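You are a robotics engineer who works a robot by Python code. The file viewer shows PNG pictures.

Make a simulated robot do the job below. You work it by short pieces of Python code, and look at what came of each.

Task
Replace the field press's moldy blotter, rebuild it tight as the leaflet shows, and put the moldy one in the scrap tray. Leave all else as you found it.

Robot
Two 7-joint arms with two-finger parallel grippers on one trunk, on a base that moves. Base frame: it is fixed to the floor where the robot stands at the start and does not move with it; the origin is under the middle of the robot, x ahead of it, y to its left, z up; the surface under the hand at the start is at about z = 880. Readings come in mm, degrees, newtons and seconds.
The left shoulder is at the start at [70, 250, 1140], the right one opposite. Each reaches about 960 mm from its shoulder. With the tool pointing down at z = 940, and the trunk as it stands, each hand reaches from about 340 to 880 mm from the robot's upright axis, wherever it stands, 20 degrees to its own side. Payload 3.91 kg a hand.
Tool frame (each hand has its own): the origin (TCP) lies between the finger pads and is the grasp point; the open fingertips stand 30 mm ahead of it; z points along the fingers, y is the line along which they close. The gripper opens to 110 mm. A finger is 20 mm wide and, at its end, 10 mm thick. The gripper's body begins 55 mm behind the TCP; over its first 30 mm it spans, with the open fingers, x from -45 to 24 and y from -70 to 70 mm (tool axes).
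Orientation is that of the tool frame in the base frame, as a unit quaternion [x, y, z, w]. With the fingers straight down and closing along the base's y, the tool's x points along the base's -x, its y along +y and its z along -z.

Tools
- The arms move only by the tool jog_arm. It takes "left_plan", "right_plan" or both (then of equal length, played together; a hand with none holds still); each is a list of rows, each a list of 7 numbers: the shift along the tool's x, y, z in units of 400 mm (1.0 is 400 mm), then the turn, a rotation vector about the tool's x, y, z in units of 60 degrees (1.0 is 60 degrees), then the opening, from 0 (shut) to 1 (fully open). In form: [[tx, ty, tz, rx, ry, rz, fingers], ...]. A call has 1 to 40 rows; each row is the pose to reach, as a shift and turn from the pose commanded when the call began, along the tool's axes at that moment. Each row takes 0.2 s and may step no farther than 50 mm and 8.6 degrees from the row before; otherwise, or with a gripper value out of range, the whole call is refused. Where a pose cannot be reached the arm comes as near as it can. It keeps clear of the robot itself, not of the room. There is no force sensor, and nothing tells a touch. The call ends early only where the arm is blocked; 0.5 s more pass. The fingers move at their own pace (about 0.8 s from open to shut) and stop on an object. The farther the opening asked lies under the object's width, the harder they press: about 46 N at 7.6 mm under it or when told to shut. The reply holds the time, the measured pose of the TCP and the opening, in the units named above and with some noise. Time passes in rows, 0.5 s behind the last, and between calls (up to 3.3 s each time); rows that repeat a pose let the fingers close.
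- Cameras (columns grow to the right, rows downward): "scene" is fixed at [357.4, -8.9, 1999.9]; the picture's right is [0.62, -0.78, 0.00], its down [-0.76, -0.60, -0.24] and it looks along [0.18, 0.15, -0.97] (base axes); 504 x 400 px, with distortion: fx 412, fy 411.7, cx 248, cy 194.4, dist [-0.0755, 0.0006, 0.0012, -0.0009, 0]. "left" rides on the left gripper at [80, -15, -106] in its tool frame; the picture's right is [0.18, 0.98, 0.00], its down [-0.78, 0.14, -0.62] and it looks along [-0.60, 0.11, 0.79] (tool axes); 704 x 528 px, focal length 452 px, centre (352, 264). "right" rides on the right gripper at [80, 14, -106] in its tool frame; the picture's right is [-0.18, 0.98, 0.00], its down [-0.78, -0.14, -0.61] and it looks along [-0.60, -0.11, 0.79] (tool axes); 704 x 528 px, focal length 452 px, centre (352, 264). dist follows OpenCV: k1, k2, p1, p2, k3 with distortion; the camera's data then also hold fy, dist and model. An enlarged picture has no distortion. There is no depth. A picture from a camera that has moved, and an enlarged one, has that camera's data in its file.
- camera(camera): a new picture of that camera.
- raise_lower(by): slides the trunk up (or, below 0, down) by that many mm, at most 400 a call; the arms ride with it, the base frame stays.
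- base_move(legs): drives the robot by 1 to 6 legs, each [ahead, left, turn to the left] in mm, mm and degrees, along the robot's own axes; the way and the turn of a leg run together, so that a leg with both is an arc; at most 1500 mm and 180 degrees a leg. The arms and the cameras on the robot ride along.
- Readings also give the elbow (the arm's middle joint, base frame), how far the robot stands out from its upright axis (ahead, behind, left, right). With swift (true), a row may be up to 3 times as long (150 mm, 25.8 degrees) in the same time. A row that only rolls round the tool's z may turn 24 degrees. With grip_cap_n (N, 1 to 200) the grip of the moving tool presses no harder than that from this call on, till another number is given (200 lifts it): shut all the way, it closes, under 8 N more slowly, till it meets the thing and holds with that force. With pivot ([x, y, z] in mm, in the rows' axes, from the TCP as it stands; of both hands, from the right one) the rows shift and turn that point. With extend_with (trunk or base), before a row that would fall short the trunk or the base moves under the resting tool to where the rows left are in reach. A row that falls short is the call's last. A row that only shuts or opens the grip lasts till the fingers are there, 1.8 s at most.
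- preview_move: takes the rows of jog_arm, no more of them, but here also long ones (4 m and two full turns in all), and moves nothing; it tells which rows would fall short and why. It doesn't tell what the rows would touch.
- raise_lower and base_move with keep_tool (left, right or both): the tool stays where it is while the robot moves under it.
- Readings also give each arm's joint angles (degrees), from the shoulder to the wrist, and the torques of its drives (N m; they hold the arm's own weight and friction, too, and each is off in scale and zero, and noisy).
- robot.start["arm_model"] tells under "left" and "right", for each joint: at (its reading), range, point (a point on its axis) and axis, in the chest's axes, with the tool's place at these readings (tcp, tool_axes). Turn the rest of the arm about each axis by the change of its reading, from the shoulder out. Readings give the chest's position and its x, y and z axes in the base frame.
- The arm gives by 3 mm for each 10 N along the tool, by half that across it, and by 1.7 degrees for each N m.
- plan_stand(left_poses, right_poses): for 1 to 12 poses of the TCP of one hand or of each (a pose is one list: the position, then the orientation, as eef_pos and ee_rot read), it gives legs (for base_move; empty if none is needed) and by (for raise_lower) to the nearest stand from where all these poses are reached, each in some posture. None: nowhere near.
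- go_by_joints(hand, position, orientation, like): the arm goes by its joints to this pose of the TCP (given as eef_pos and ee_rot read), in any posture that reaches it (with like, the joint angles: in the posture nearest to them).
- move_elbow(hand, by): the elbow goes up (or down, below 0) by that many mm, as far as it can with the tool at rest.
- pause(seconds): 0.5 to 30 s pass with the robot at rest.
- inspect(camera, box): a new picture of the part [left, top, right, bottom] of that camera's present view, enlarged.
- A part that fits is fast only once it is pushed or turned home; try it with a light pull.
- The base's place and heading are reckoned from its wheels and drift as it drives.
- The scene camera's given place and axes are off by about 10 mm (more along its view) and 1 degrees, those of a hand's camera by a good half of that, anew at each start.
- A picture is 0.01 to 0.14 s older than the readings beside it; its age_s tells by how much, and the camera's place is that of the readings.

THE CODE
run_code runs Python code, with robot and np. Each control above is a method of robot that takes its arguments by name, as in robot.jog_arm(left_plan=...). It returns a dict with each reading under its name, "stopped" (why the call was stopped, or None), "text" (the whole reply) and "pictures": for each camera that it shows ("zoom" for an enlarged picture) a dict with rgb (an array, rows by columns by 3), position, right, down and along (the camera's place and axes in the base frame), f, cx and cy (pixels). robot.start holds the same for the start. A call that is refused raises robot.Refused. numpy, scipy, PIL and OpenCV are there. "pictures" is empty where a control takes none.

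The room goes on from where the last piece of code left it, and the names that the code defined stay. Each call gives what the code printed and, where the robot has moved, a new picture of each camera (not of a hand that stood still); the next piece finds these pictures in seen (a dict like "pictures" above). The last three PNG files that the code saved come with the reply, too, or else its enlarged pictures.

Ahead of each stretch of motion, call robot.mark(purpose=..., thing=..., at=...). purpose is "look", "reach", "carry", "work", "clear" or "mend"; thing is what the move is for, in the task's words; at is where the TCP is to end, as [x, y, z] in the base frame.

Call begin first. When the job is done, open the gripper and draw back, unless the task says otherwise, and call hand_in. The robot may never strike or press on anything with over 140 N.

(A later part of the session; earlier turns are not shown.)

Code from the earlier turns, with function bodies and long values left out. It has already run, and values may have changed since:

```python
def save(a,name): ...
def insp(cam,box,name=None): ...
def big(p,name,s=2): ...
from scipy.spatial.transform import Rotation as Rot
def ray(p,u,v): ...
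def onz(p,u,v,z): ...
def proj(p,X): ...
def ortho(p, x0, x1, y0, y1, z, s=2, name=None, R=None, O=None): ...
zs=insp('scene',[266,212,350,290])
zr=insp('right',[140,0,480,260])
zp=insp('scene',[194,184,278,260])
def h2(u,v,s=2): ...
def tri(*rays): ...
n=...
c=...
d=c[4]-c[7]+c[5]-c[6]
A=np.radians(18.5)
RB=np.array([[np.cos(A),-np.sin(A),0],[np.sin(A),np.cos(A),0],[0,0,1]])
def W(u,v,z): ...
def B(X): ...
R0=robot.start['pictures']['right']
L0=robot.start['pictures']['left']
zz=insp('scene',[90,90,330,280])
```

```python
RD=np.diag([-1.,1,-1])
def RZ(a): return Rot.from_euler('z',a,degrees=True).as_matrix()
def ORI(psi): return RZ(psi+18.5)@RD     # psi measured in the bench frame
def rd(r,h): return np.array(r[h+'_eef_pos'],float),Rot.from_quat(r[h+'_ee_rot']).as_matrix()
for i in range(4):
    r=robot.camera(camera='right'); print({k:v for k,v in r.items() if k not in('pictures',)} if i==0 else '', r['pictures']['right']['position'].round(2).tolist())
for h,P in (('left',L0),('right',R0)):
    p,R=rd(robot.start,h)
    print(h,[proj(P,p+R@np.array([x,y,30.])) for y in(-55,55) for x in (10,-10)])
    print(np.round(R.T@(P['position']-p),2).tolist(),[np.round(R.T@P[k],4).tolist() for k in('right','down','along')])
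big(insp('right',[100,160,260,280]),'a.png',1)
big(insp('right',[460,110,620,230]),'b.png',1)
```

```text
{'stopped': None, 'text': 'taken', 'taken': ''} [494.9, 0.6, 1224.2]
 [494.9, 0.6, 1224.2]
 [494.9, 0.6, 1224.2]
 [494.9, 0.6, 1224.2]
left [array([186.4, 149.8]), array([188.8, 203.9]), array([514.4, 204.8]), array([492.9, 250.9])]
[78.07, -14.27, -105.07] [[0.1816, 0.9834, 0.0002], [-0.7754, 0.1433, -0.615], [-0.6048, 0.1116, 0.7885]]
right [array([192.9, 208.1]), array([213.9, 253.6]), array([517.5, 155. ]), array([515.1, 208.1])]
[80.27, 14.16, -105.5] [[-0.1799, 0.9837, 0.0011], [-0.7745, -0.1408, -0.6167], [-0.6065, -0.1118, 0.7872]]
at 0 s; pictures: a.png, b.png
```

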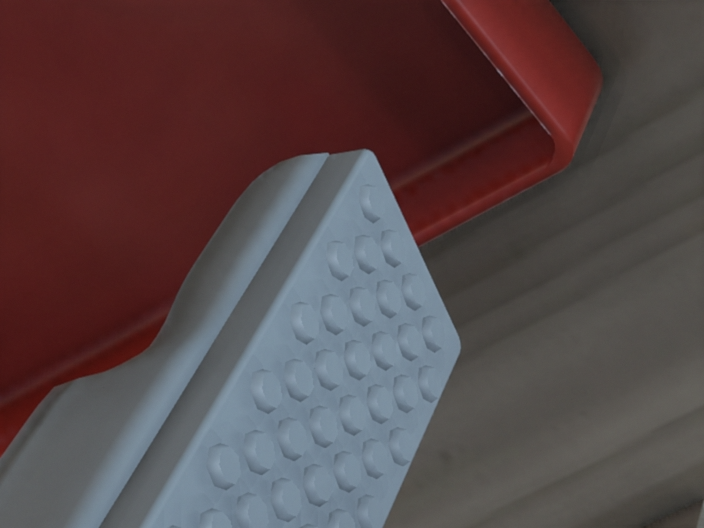

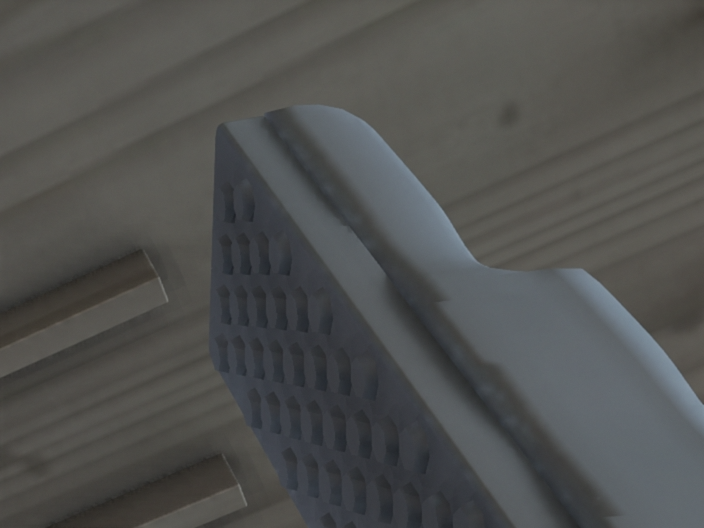

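```python
CMD={h:dict(p=rd(robot.start,h)[0],R=RD.copy(),g=1.0) for h in('left','right')}
LAST=robot.start
def psi_of(R): 
    x=-R[:,0]; return np.degrees(np.arctan2(x[1],x[0]))-18.5
def path(h,wps,step=35.,rstep=8.3,n=None,ease=True,blend=0.):
    """wps: list of (pos_world or None, dpsi, opening_mm or None); returns dense list (p,dpsi,g)"""
    c=CMD[h]; pts=[np.r_[c['p'],0.,c['g']]]
    for p,dpsi,g in wps:
        pts.append(np.r_[pts[-1][:3] if p is None else p,pts[-1][3]+dpsi,pts[-1][4] if g is None else g/110.])
    pts=np.array(pts)
    d=np.diff(pts,axis=0)
    L=np.maximum(np.maximum(np.linalg.norm(d[:,:3],axis=1)/step,np.abs(d[:,3])/rstep),1e-3)
    s=np.r_[0,np.cumsum(L)]
    ss=np.linspace(0,s[-1],801)
    D=np.stack([np.interp(ss,s,pts[:,k]) for k in range(5)],1)
    if blend>0 and len(wps)>1:
        w=max(1,int(blend/s[-1]*800)); pad=np.r_[2*D[0]-D[w:0:-1],D,2*D[-1]-D[-2:-w-2:-1]]
        D=np.stack([np.convolve(pad[:,k],np.ones(2*w+1)/(2*w+1),'valid') for k in range(5)],1)
    if n is None: n=int(np.ceil(s[-1]+(1.2 if ease else 0)))
    v=np.ones(n)
    if ease and n>2: v[0]=0.55;v[-1]=0.35
    t=np.cumsum(v)/v.sum()*s[-1]
    return np.stack([np.interp(t,ss,D[:,k]) for k in range(5)],1)
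def torows(h,D):
    c=CMD[h]; rows=[]
    for q in D:
        t=c['R'].T@(q[:3]-c['p'])/400; rv=c['R'].T@np.array([0,0,q[3]])/60
        rows.append([*map(float,t),*map(float,rv),float(np.clip(q[4],0,1))])
    return rows
LOG=[]
def state(r,hs=('left','right')):
    for h in hs:
        p,R=rd(r,h); c=CMD[h]
        e=Rot.from_matrix(R@c['R'].T).as_rotvec(degrees=True)
        print(h,'B',B(p).round(1),'err',B(p-c['p']).round(1),'rot',B(e).round(1),'psi',round(psi_of(R),1),'w',r[h+'_gripper_width'],'j',r[h+'_joint angles'],'tq',r[h+'_joint torques'])
def run(plans,preview=False,quiet=False,**kw):
    global LAST
    args={h+'_plan':torows(h,D) for h,D in plans.items()}
    if preview:
        r=robot.preview_move(**args); print(r['text']); return r
    r=robot.jog_arm(**args,**kw); LAST=r
    for h,D in plans.items():
        q=D[-1]; c=CMD[h]; c['p']=q[:3].copy(); c['R']=RZ(q[3])@c['R']; c['g']=float(np.clip(q[4],0,1))
    LOG.append(r)
    if r['stopped']: print('STOPPED',r['stopped'],r['text'])
    if not quiet: state(r,plans.keys())
    return r
D=path('right',[(W(500,-60,1040),-251.5,50)])
print(len(D)); run({'right':D},preview=True)
```

```text
32
every row is in reach
at 0 s; pictures: scene
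```

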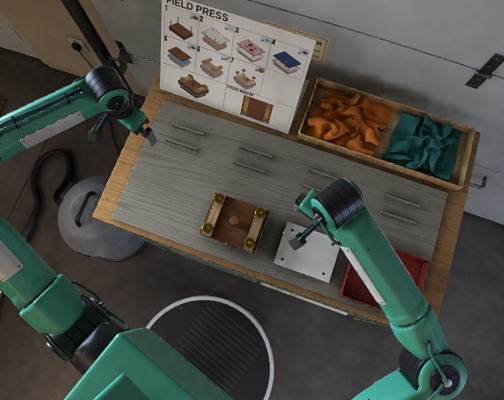

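```python
PICS={}
def keep(name,r,h):
    P=dict(r['pictures'][h]); P['cam']=h
    if h!='scene': P['tool']=rd(r,h); P['w']=r[h+'_gripper_width']
    PICS[name]=P; return P
keep('R0',robot.start,'right');keep('L0',robot.start,'left');keep('S0',robot.start,'scene')
def zoom(name,cam,box,fn=None,s=1):
    P=dict(insp(cam,box)); P['cam']=cam
    if cam!='scene': P['tool']=rd(LAST,cam); P['w']=LAST[cam+'_gripper_width']
    PICS[name]=P
    if fn: big(P,fn,s)
    return P
for nm,P in (('zs',zs),('zp',zp),('zz',zz)): PICS[nm]=dict(P,cam='scene')
robot.mark(purpose='reach',thing='nut of the field press',at=W(500,-60,1040).tolist())
r=run({'right':path('right',[(W(528,-158,1096),-71.5,93)])}); save(keep('R1',r,'right')['rgb'],'a.png')
r=run({'right':path('right',[(W(514,-109,1068),-90,72)])}); save(keep('R2',r,'right')['rgb'],'b.png')
r=run({'right':path('right',[(W(500,-60,1040),-90,50)])}); keep('R3',r,'right')
for k in('R1','R2','R3'):
    P=PICS[k];p,R=P['tool'];print((R.T@(P['position']-p)).round(2).tolist())
```

```text
right B [ 526.3 -158.3 1097.4] err [-1.7 -0.3  1.4] rot [-0.   0.4  0.2] psi -89.8 w 92.8 j [104.8, 15.6, -86.6, 92.0, -75.4, 96.8, -31.1] tq [26.59, 2.5, 11.06, -1.52, -0.23, 0.27, 0.6]
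Traceback (most recent call last):
  File "code10", line 16, in <module>
    r=run({'right':path('right',[(W(528,-158,1096),-71.5,93)])}); save(keep('R1',r,'right')['rgb'],'a.png')
                                                                       ~~~~^^^^^^^^^^^^^^^^
  File "code10", line 4, in keep
    P=dict(r['pictures'][h]); P['cam']=h
           ~~~~~~~~~~~~~^^^
KeyError: 'right'
at 3 s; pictures: scene, right
```

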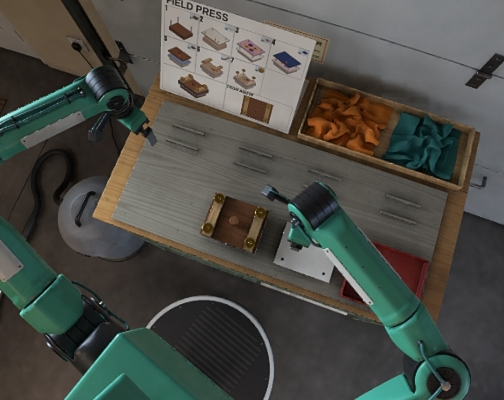

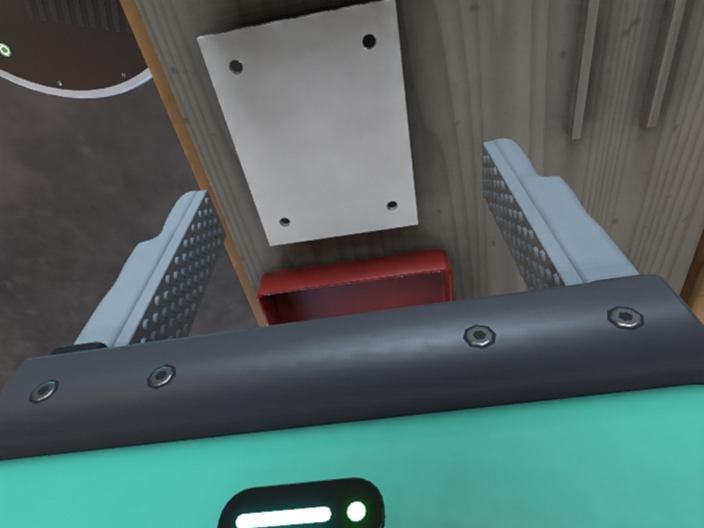

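```python
print(LAST['pictures'].keys(), LAST['text'])
def shot(name,h,fn=None):
    r=robot.camera(camera=h); P=dict(r['pictures'][h]); P['cam']=h
    if h!='scene': P['tool']=rd(LAST,h); P['w']=LAST[h+'_gripper_width']
    PICS[name]=P
    if fn: save(P['rgb'],fn)
    return P
P=shot('R1','right');p,R=P['tool'];print((R.T@(P['position']-p)).round(2).tolist())
zoom('R1a','right',[180,0,420,130],'a.png',2)
zoom('R1b','right',[240,170,480,340],'b.png',2)
zoom('S1a','scene',[266,212,350,290],'c.png',2)
```

```text
dict_keys([]) time_s: 3.1
left_eef_pos: [495.8, 504.4, 1071.3]
left_ee_rot: [0.001, 1.0, -0.001, -0.001]
left_gripper_width: 110.1
left_joint angles: [-16.9, 115.7, 16.5, 103.5, 113.5, -82.4, 19.5]
left_joint torques: [11.74, 16.48, 9.57, -3.11, 0.07, 0.04, -0.06]
left_elbow: [139.9, 609.5, 1302.8]
right_eef_pos: [549.3, 16.9, 1097.4]
right_ee_rot: [0.583, 0.813, -0.003, -0.002]
right_gripper_width: 92.8
right_joint angles: [104.8, 15.6, -86.6, 92.0, -75.4, 96.8, -31.1]
right_joint torques: [26.59, 2.5, 11.06, -1.52, -0.23, 0.27, 0.6]
right_elbow: [446.5, -338.6, 1236.9]
right joints allow a turn about the tool's z of: [240.0, -140.0]
trunk travel left (down, up): [-575.0, 365.0]
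robot x, y, heading: [-3.7, 4.1, -0.1]
stands out: [611.0, 290.0, 691.0, 402.0]
chest position: [4.5, 1.4, 1138.4]
chest axes: [[1.0, 0.0, -0.0035], [0.0, 1.0, -0.0016], [0.0035, 0.0016, 1.0]]
[79.02, 14.0, -102.52]
at 3 s; pictures: a.png, b.png, c.png
```

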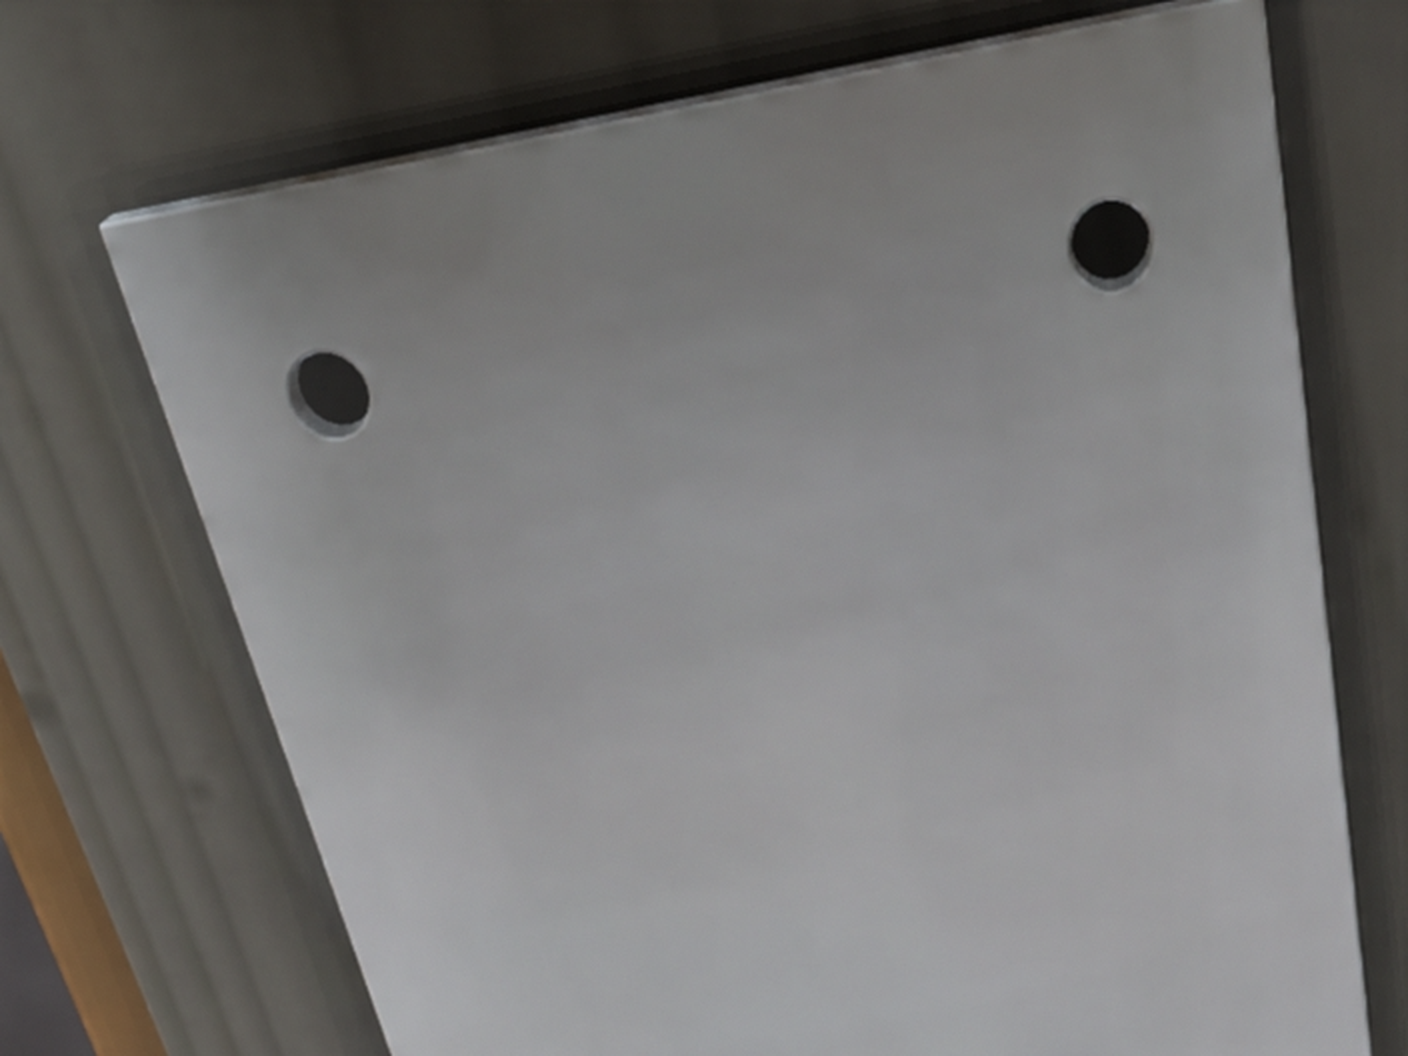

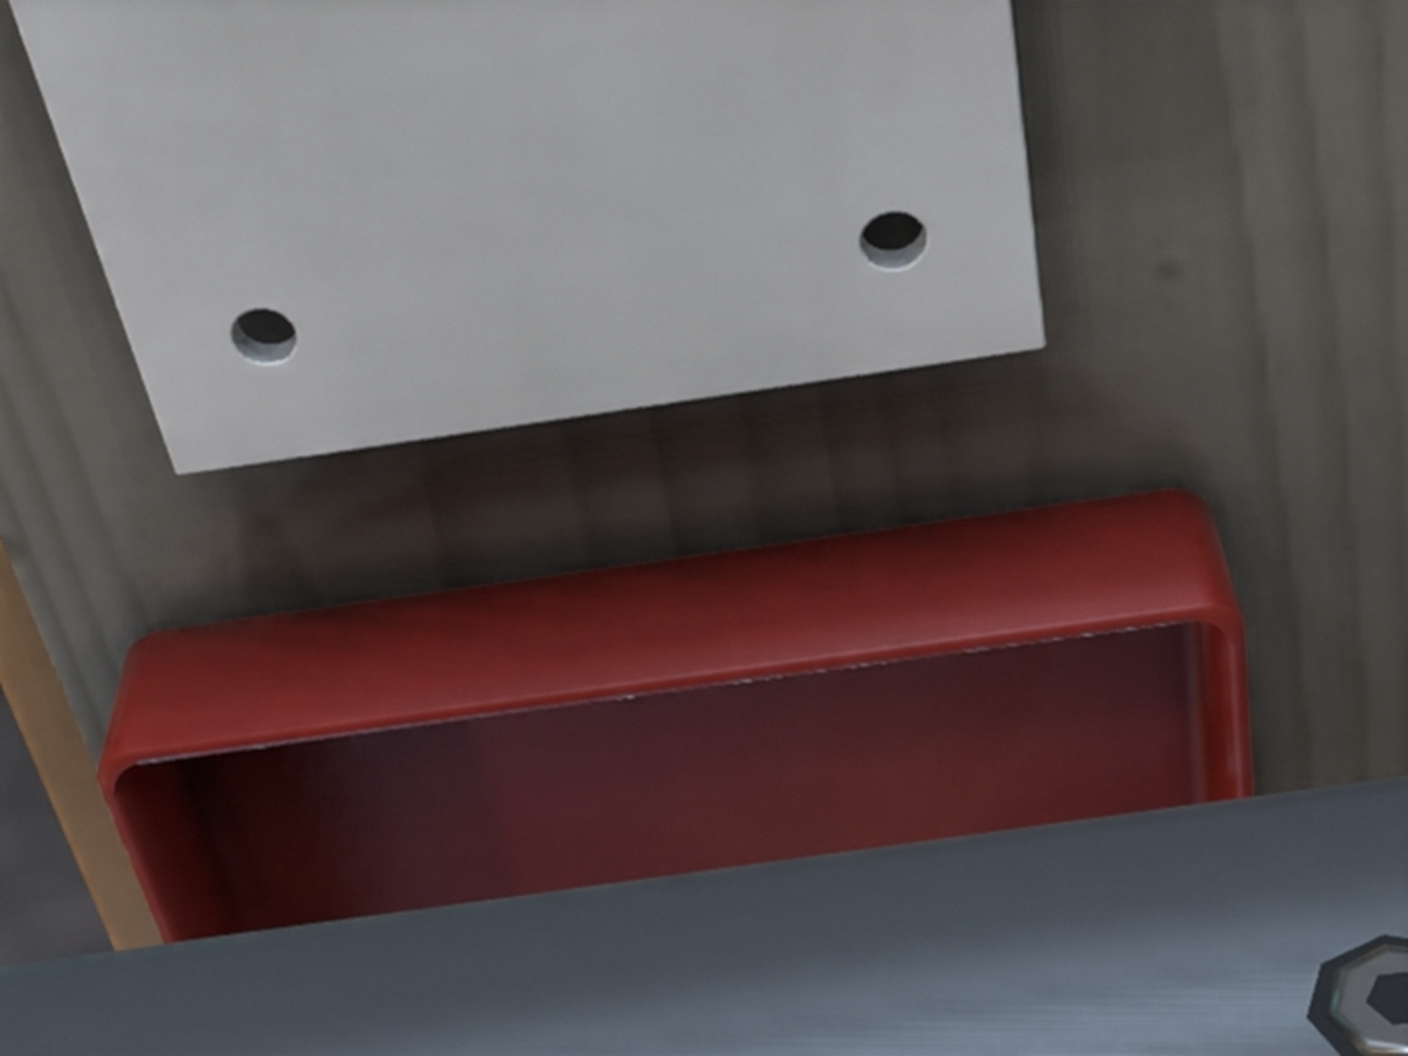

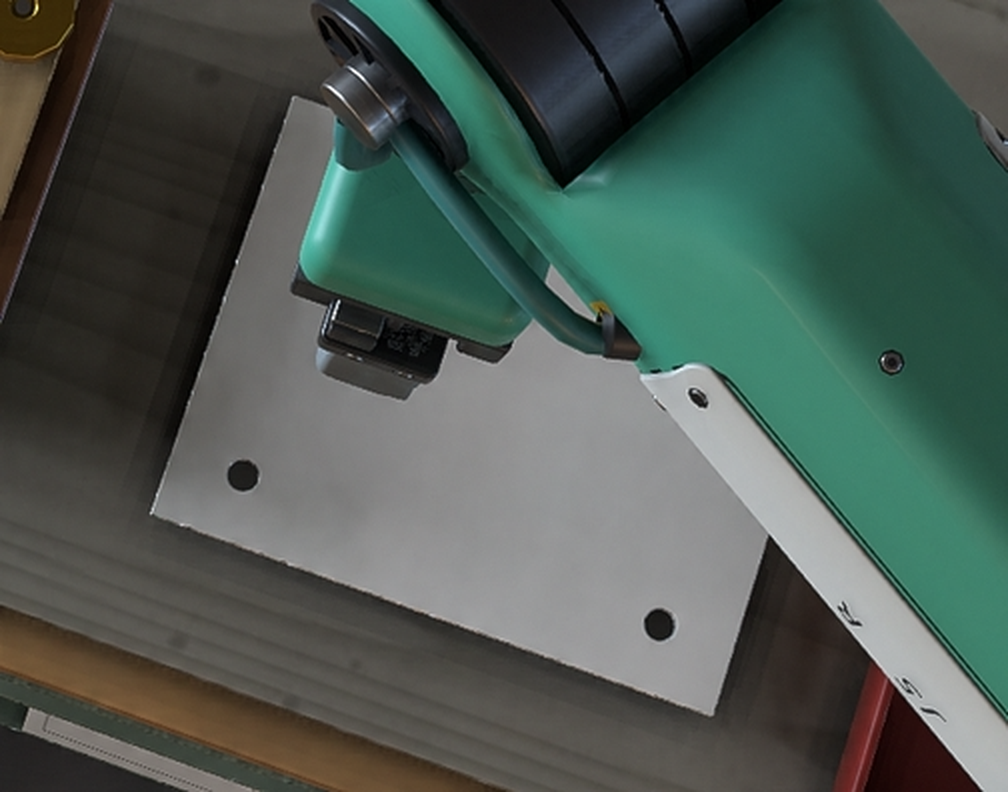

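```python
def off(k):
    P=PICS[k];p,R=P['tool'];print(k,(R.T@(P['position']-p)).round(2).tolist())
r=run({'right':path('right',[(W(514,-109,1068),-90,72)])}); shot('R2','right','a.png'); off('R2')
zoom('R2a','right',[0,0,352,264],'b.png',2)
zoom('R2b','right',[330,0,682,264],'c.png',2)
```

```text
right B [ 511.1 -108.6 1069.4] err [-2.9  0.4  1.4] rot [-0.2  0.  -0.2] psi -180.2 w 72.1 j [109.7, 10.8, -95.2, 94.0, -71.1, 87.4, 63.5] tq [24.85, 2.97, 10.37, -2.78, -0.25, 0.4, 0.53]
R2 [80.19, 13.47, -103.4]
at 6 s; pictures: scene, right, a.png, b.png, c.png
```

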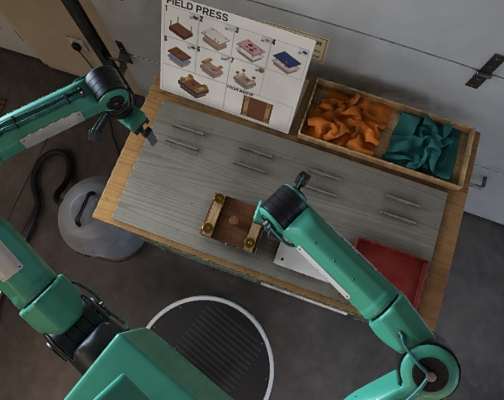

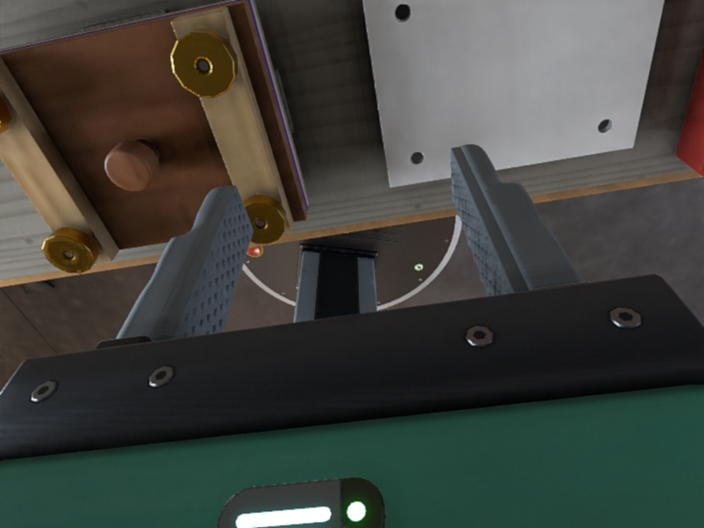

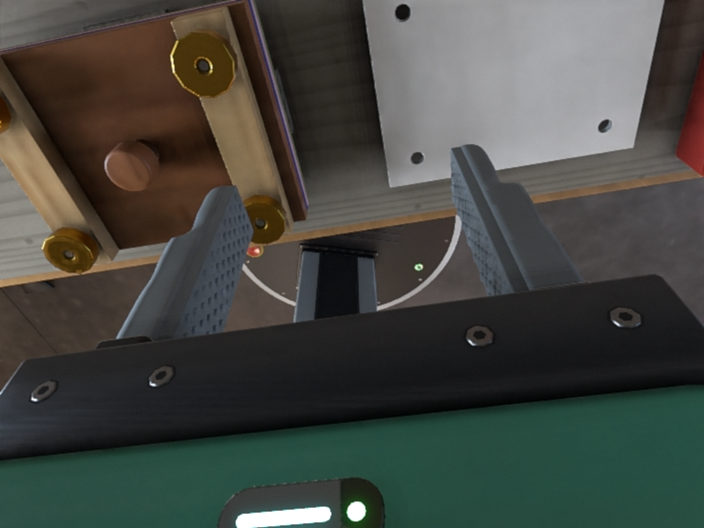

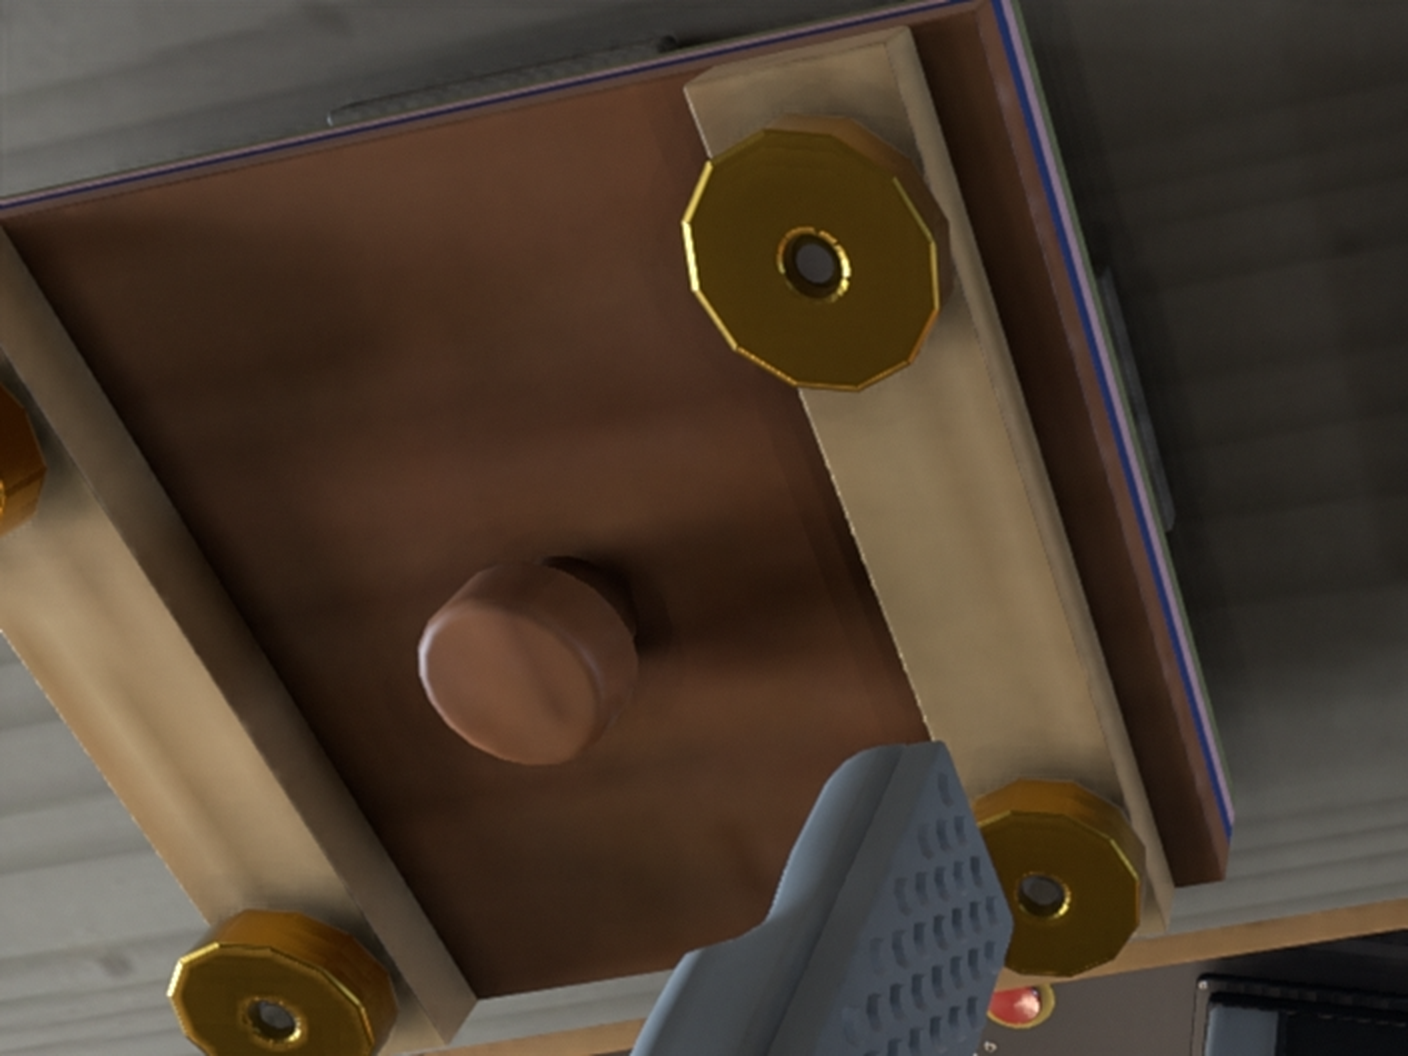

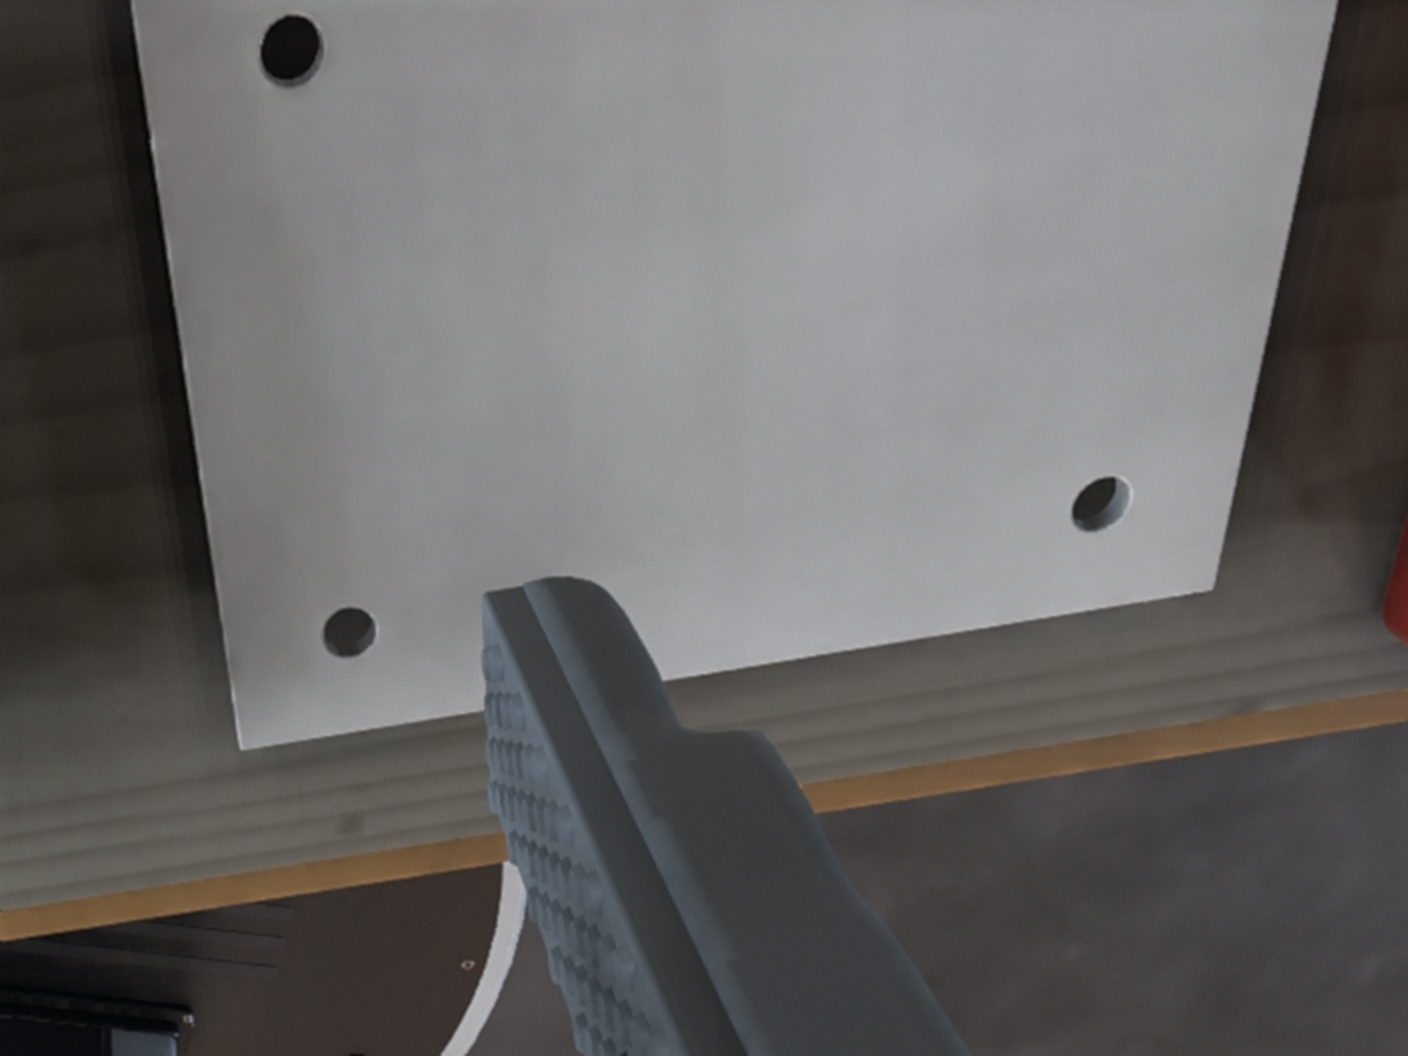

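```python
r=run({'right':path('right',[(W(500,-60,1040),-90,50)])}); shot('R3','right'); off('R3')
zoom('R3a','right',[130,40,370,220],'a.png',2)
zoom('R3b','right',[370,20,610,200],'b.png',2)
print(r['text'])
```

```text
right B [ 497.7  -60.5 1040.7] err [-2.3 -0.5  0.7] rot [-0.3  0.1 -0.3] psi 89.7 w 50.1 j [116.5, 3.9, -105.4, 94.7, -64.2, 76.0, 155.8] tq [23.87, 4.75, 10.08, -3.62, -0.22, 0.45, 0.51]
R3 [81.13, 15.46, -106.63]
time_s: 9.6
left_eef_pos: [495.8, 504.4, 1071.3]
left_ee_rot: [0.001, 1.0, -0.001, -0.001]
left_gripper_width: 110.1
left_joint angles: [-17.1, 115.7, 16.5, 103.7, 113.4, -82.1, 19.6]
left_joint torques: [11.55, 16.23, 9.6, -2.98, 0.08, 0.07, -0.02]
left_elbow: [140.7, 607.9, 1304.7]
right_eef_pos: [491.2, 100.6, 1040.7]
right_ee_rot: [0.81, -0.586, 0.002, 0.002]
right_gripper_width: 50.1
right_joint angles: [116.5, 3.9, -105.4, 94.7, -64.2, 76.0, 155.8]
right_joint torques: [23.87, 4.75, 10.08, -3.62, -0.22, 0.45, 0.51]
right_elbow: [431.5, -260.1, 1312.7]
right joints allow a turn about the tool's z of: [40.0, -330.0]
trunk travel left (down, up): [-575.0, 365.0]
robot x, y, heading: [-3.7, 4.1, -0.1]
stands out: [552.0, 290.0, 692.0, 319.0]
chest position: [3.5, 1.4, 1141.0]
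chest axes: [[1.0, 0.0, -0.0034], [0.0, 1.0, -0.002], [0.0034, 0.002, 1.0]]
at 10 s; pictures: scene, right, a.png, b.png
```

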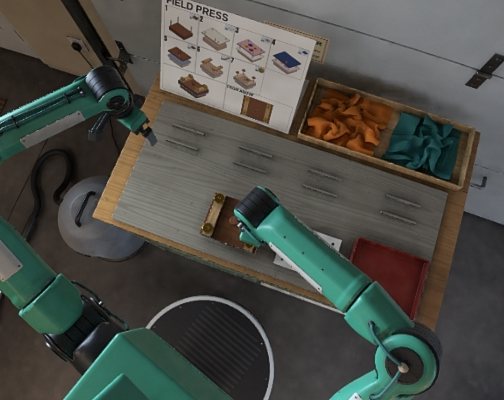

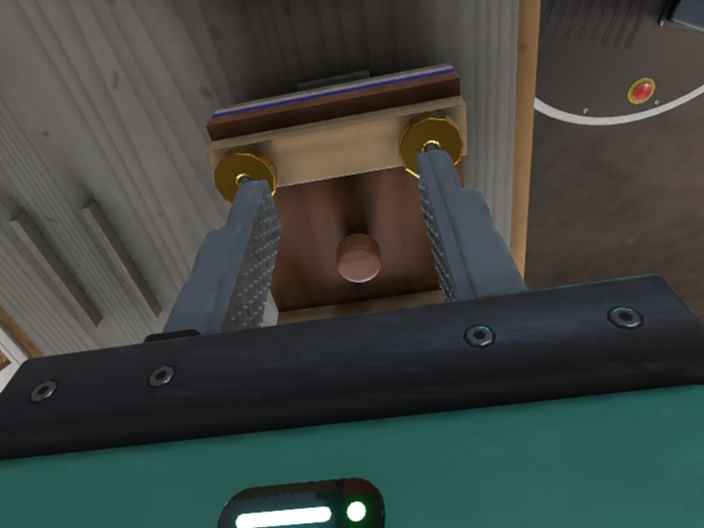

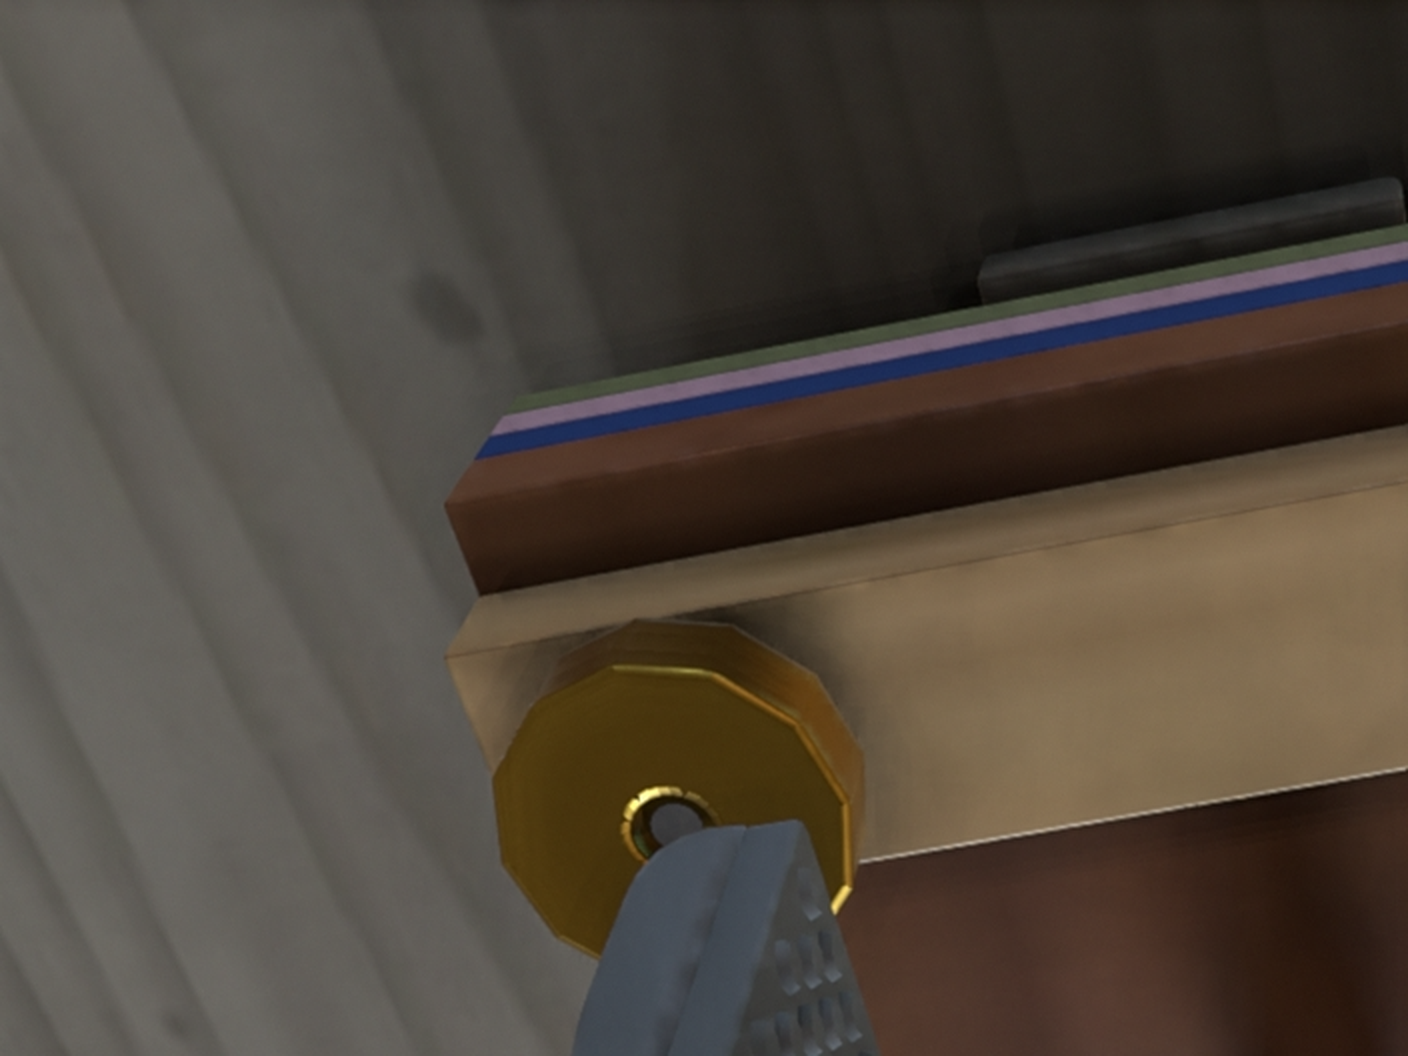

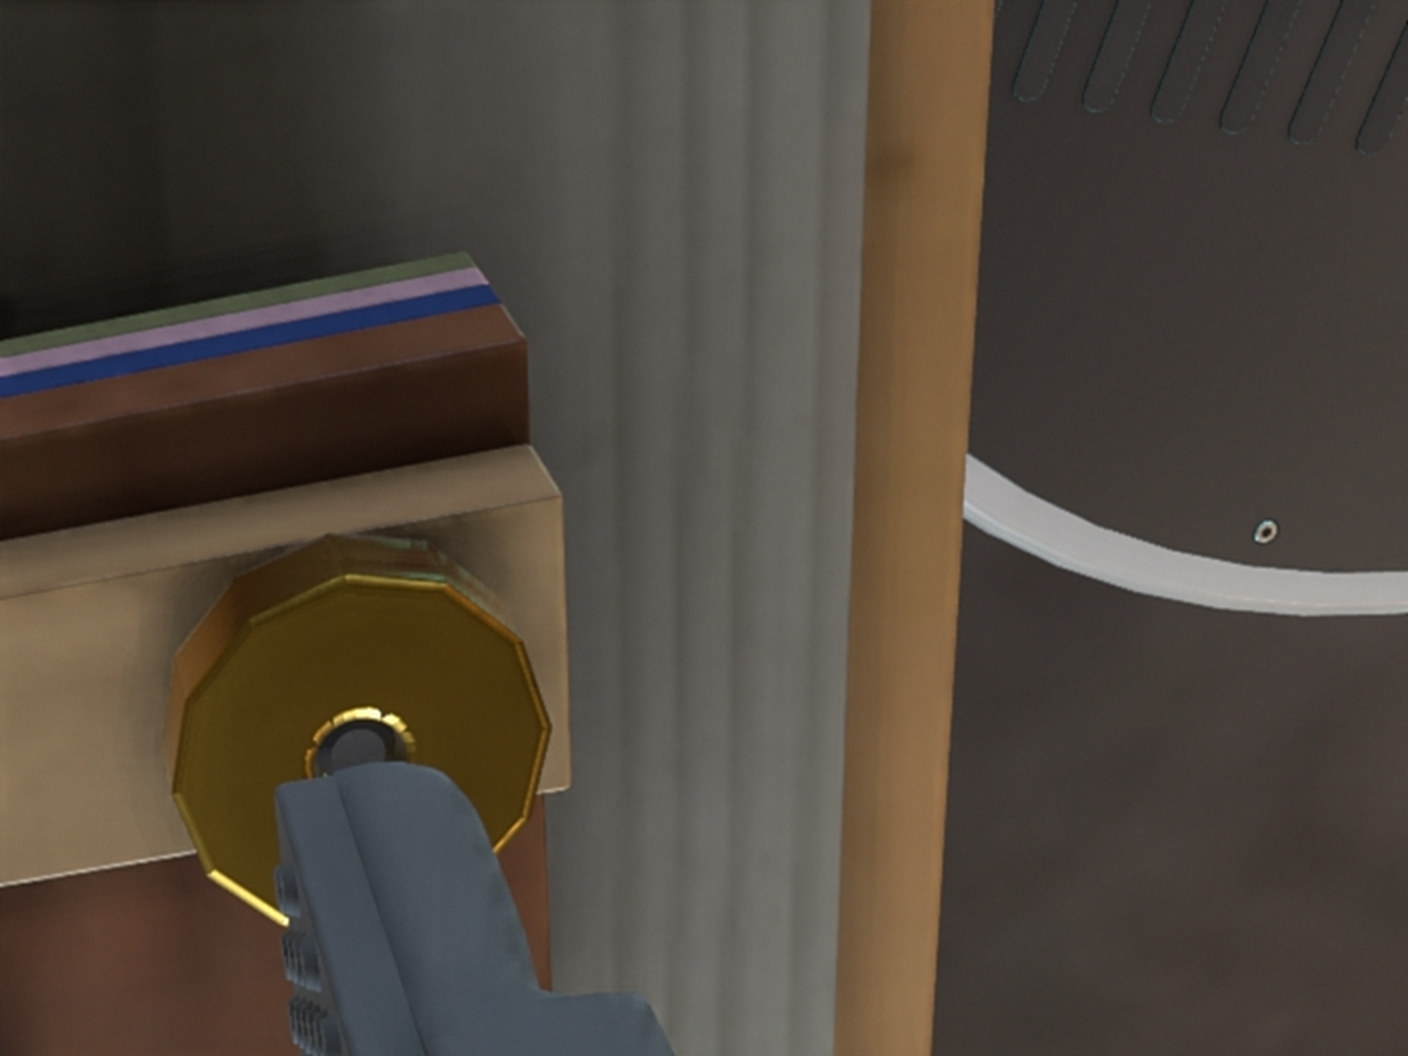

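```python
from scipy.optimize import least_squares
PICS['zr']=dict(zr,cam='right',tool=rd(robot.start,'right'),w=110.)
MOUNT={'left':np.array([79.7,-14.5,-105.7]),'right':np.array([79.7,14.5,-105.7])}
def MR(h):
    s=1 if h=='left' else -1
    al=-MOUNT[h]/np.linalg.norm(MOUNT[h]); rt=np.cross([0,0,1.],al); rt/=np.linalg.norm(rt)
    if rt[1]<0: rt=-rt
    return np.stack([rt,np.cross(al,rt),al],1)
print(MR('left').T.round(4).tolist())
def Cmat(P):
    M=np.stack([P['right'],P['down'],P['along']],1); U,_,V=np.linalg.svd(M); return U@V
def toolfromcam(P):
    R=Cmat(P)@MR(P['cam']).T; return P['position']-R@MOUNT[P['cam']],R
for k,c in (('R0',W(0,0,0)+rd(robot.start,'right')[0]),('R1',W(528,-158,1096)),('R2',W(514,-109,1068)),('R3',W(500,-60,1040))):
    P=PICS[k];p,R=toolfromcam(P);p2,R2=P['tool']
    print(k,'cam-cmd',B(p-c),'read-cmd',B(p2-c),'tilt cam',B(R[:,2])*57.3,round(psi_of(R),2),'tilt read',B(R2[:,2])*57.3,round(psi_of(R2),2))
for k in ('R1','R1a','R1b','R2','R2a','R2b','R3','R3a','R3b'): print(k,PICS[k]['position'],PICS[k]['age_s'])
```

```text
[[0.179, 0.9839, -0.0], [-0.7809, 0.1421, -0.6083], [-0.5985, 0.1089, 0.7937]]
R0 cam-cmd [ 0.2 -0.8  0.7] read-cmd [0. 0. 0.] tilt cam [  0.5  -0.3 -57.3] -18.43 tilt read [  0.    0.  -57.3] -18.39
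R1 cam-cmd [-1.9 -2.  -1. ] read-cmd [-1.7 -0.3  1.4] tilt cam [ -0.3  -0.6 -57.3] -89.62 tilt read [ -0.4  -0.  -57.3] -89.79
R2 cam-cmd [-3.4  1.5 -0.1] read-cmd [-2.9  0.4  1.4] tilt cam [ -0.6  -0.1 -57.3] -180.13 tilt read [ -0.   -0.2 -57.3] -180.2
R3 cam-cmd [-3.4 -0.8  2.5] read-cmd [-2.3 -0.5  0.7] tilt cam [ -0.    0.3 -57.3] 89.86 tilt read [ -0.1  -0.3 -57.3] 89.73
R1 [ 537.9   96.5 1199.8] 0.026
R1a [ 537.9   96.5 1199.8] 0.026
R1b [ 537.9   96.5 1199.8] 0.026
R2 [ 599.4   72.  1172.8] 0.019
R2a [ 599.4   72.  1172.8] 0.019
R2b [ 599.4   72.  1172.8] 0.019
R3 [ 501.8   19.3 1147.8] 0.034
R3a [ 501.8   19.3 1147.8] 0.034
R3b [ 501.8   19.3 1147.8] 0.034
at 10 s; pictures: none, as the robot has not moved
```

```python
def MR(h):
    s=1 if h=='left' else -1
    al=np.array([-0.6056,0.1117*s,0.788]);al/=np.linalg.norm(al); rt=np.cross([0,0,1.],al); rt/=np.linalg.norm(rt)
    if rt[1]<0: rt=-rt
    return np.stack([rt,np.cross(al,rt),al],1)
OBS=[]   # (picture, point, u, v, sigma_px) in that picture's own pixels
def add(pic,s=2,sig=1.0,**pts):
    for k,(u,v) in pts.items(): OBS.append((pic,k,(u+.5)/s,(v+.5)/s,sig))
add('zs',bBL=(342,181),bFL=(243,475),bFR=(660,624),bBR=(752,325),cBL=(293,96),cFL=(151,513),cFR=(713,715),sig=.7)
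add('zr',bBL=(1137,82),bBR=(525,440),cBL=(1297,123),cBR=(493,578))
add('R1a',bFL=(329,395),bBL=(1110,246),cFL=(100,228))
add('R1b',bFR=(264,337),bBR=(893,241),cFR=(177,474),cBR=(1045,346))
add('R2b',bBL=(292,50),bFL=(350,632),bFR=(1102,503),cFL=(241,750),cFR=(1214,589))
add('zp',nBL=(330,148),nFL=(210,456),nFR=(646,612),nBR=(760,298),tBR=(853,280),tFR=(699,720),tBL=(293,85),tFL=(125,513),knob=(486,381),sig=.7)
add('R2a',nBR=(813,263),nFR=(1044,897),nFL=(273,1021),tFR=(1224,879),rOB=(885,42),rIB=(685,88),rOF=(1166,929),knob=(510,680),sig=1.3)
add('R3a',nBR=(671,829),tBR=(446,504),rOB=(446,657),sig=1.3)
add('R3b',nFR=(360,757),tFR=(524,338),rOF=(560,494),sig=1.3)
add('R3',s=1,knob=(358.5,265),sig=.7)
FOBS=[]  # finger tip corners: (picture, sx, sy, u, v)
def addf(pic,sx,sy,u,v,s=2): FOBS.append((pic,sx,sy,(u+.5)/s,(v+.5)/s))
addf('R0',1,-1,183.7,193.5,1);addf('R0',-1,-1,204.4,238.5,1);addf('R0',1,1,509.4,137.3,1);addf('R0',-1,1,507.1,191.4,1)
addf('R2a',1,-1,943,741);addf('R2a',-1,-1,1013,925);addf('R2b',1,1,484,594);addf('R3a',1,-1,802,820);addf('R3b',1,1,276,785)
def posekey(P): return (P['cam'],)+tuple(np.round(P['position'],1))
def rv(v): return Rot.from_rotvec(np.radians(v)).as_matrix()
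def meanpose(P):
    p1,R1=toolfromcam(P);p2,R2=P['tool']
    return (p1+p2)/2,rv(Rot.from_matrix(R1@R2.T).as_rotvec(degrees=True)/2)@R2
CAL={'left':np.zeros(6),'right':np.zeros(6),'scene':np.zeros(6)}
DP={}; PT={}
def camfix(P,cal=None,dp=None,tool=None):
    cal=CAL[P['cam']] if cal is None else cal; Q=dict(P)
    if P['cam']=='scene':
        C=Cmat(P)@rv(cal[3:]); Q['position']=P['position']+cal[:3]
    else:
        if tool is None:
            p,R=meanpose(P); dp=DP.get(posekey(P),np.zeros(6)) if dp is None else dp
            p=p+dp[:3];R=rv(dp[3:])@R
        else: p,R=tool
        Q['T']=(p,R); C=R@MR(P['cam'])@rv(cal[3:]); Q['position']=p+R@(MOUNT[P['cam']]+cal[:3])
    Q['right'],Q['down'],Q['along']=C.T; return Q
LEVEL=[['bBL','bFL','bFR','bBR','cBL','cFL','cFR','cBR'],['nBL','nFL','nFR','nBR'],['tBR','tFR','tBL','tFL'],['rOB','rIB','rOF']]
def BA(verbose=True):
    global FING
    names=sorted({o[1] for o in OBS}); keys=sorted({posekey(PICS[o[0]]) for o in OBS if PICS[o[0]]['cam']!='scene'})
    for nme in names:
        if nme not in PT:
            o=[o for o in OBS if o[1]==nme][-1]; PT[nme]=onz(camfix(PICS[o[0]]),o[2],o[3],920)
    cams=['left','right','scene']
    x0=np.r_[np.concatenate([CAL[c] for c in cams]),0,0,np.concatenate([DP.get(k,np.zeros(6)) for k in keys]),np.concatenate([PT[k] for k in names])]
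    used={o[0] for o in OBS}|{o[0] for o in FOBS}
    MP={k:meanpose(PICS[k]) for k in used if PICS[k]['cam']!='scene'}
    def un(x):
        return dict(zip(cams,x[:18].reshape(3,6))),x[18:20],dict(zip(keys,x[20:20+6*len(keys)].reshape(-1,6))),dict(zip(names,x[20+6*len(keys):].reshape(-1,3)))
    def f(x):
        cal,fg,dp,pt=un(x); Q={}
        for k in used:
            P=PICS[k]
            if P['cam']=='scene': Q[k]=camfix(P,cal['scene'])
            else:
                d=dp.get(posekey(P),np.zeros(6)); Q[k]=camfix(P,cal[P['cam']],tool=(MP[k][0]+d[:3],rv(d[3:])@MP[k][1]))
        res=[(proj(Q[k],pt[nm])-[u,v])/sg for k,nm,u,v,sg in OBS]
        for k,sx,sy,u,v in FOBS:
            p,R=Q[k]['T']; res.append((proj(Q[k],p+R@[sx*(10+fg[0]),sy*(PICS[k]['w']/2+fg[1]),30])-[u,v])/(0.5*max(1,Q[k]['f']/600)))
        res+= [cal['left']/[4,4,4,.5,.5,.5],cal['right']/[4,4,4,.5,.5,.5],cal['scene']/[12,12,25,1.2,1.2,1.2],fg/.4]
        res+=[d/[.6,.6,.6,.13,.13,.13] for d in dp.values()]
        for g in LEVEL:
            z=np.array([pt[k][2] for k in g if k in pt]); 
            if len(z)>1: res.append((z-z.mean())/0.15)
        return np.concatenate(res)
    s=least_squares(f,x0,loss='soft_l1',f_scale=2.)
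    cal,FING,dp,pt=un(s.x); CAL.update(cal);DP.update(dp);PT.update(pt)
    r=f(s.x); sd=np.sqrt(np.diag(np.linalg.inv(s.jac.T@s.jac))); sc,_,_,sp=un(sd)
    if verbose:
        for c in cams: print(c,cal[c].round(2).tolist(),'+-',sc[c].round(2).tolist())
        print('fing',FING.round(2).tolist(),'cost',s.cost,len(r))
        for k in keys: print(k[0],dp[k].round(2).tolist())
        for k in names: print(k,B(pt[k]),sp[k])
    for i,o in enumerate(OBS+FOBS):
        if np.abs(r[2*i:2*i+2]).max()>2: print('res',o[:3],r[2*i:2*i+2])
BA()
```

```text
left [0.0, 0.0, 0.0, 0.0, 0.0, 0.0] +- [4.0, 4.0, 4.0, 0.5, 0.5, 0.5]
right [-4.42, 0.52, -4.32, 0.3, 0.34, 0.05] +- [0.57, 0.43, 0.5, 0.17, 0.15, 0.07]
scene [-2.06, 5.37, 20.58, 0.69, -1.19, 0.32] +- [7.32, 7.26, 7.27, 0.37, 0.39, 0.15]
fing [-0.24, 0.69] cost 14.470147860953652 175
right [-0.16, 0.21, -0.17, 0.05, 0.03, -0.0]
right [0.26, 0.13, -0.24, -0.02, -0.03, -0.0]
right [-0.23, 0.16, 0.17, -0.01, 0.03, -0.06]
right [0.14, -0.57, 0.22, -0.03, 0.01, 0.09]
bBL [ 540.9 -145.1  908.4] [0.4 0.4 2.4]
bBR [ 540.9 -260.7  908.4] [0.6 1.1 2.4]
bFL [ 457.1 -145.1  908.4] [0.7 0.5 2.4]
bFR [ 457.2 -260.9  908.4] [0.6 1.3 2.4]
cBL [ 558.5 -125.2  908.4] [0.5 0.5 2.4]
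cBR [ 558.9 -280.3  908.4] [0.8 1.2 2.4]
cFL [ 439.3 -125.5  908.4] [0.9 0.5 2.4]
cFR [ 439.4 -280.6  908.4] [0.7 1.4 2.4]
knob [503.9   7.  963.4] [0.7 1.1 1.8]
nBL [546.1  64.5 966.4] [0.7 1.6 1.6]
nBR [546.  -51.5 966.4] [0.4 0.7 1.6]
nFL [461.8  64.5 966.4] [1.1 1.4 1.6]
nFR [461.8 -51.5 966.4] [0.8 0.6 1.6]
rIB [563.2 -39.4 952.1] [0.5 0.9 1.8]
rOB [563.5 -62.8 952.1] [0.5 0.7 1.8]
rOF [444. -63. 952.] [0.9 0.5 1.8]
tBL [564.   84.2 940. ] [0.8 1.9 2. ]
tBR [563.6 -70.8 940. ] [0.5 0.7 2. ]
tFL [444.1  84.3 940. ] [1.3 1.6 2. ]
tFR [444.  -71.1 940. ] [0.9 0.5 2. ]
at 10 s; pictures: none, as the robot has not moved
```

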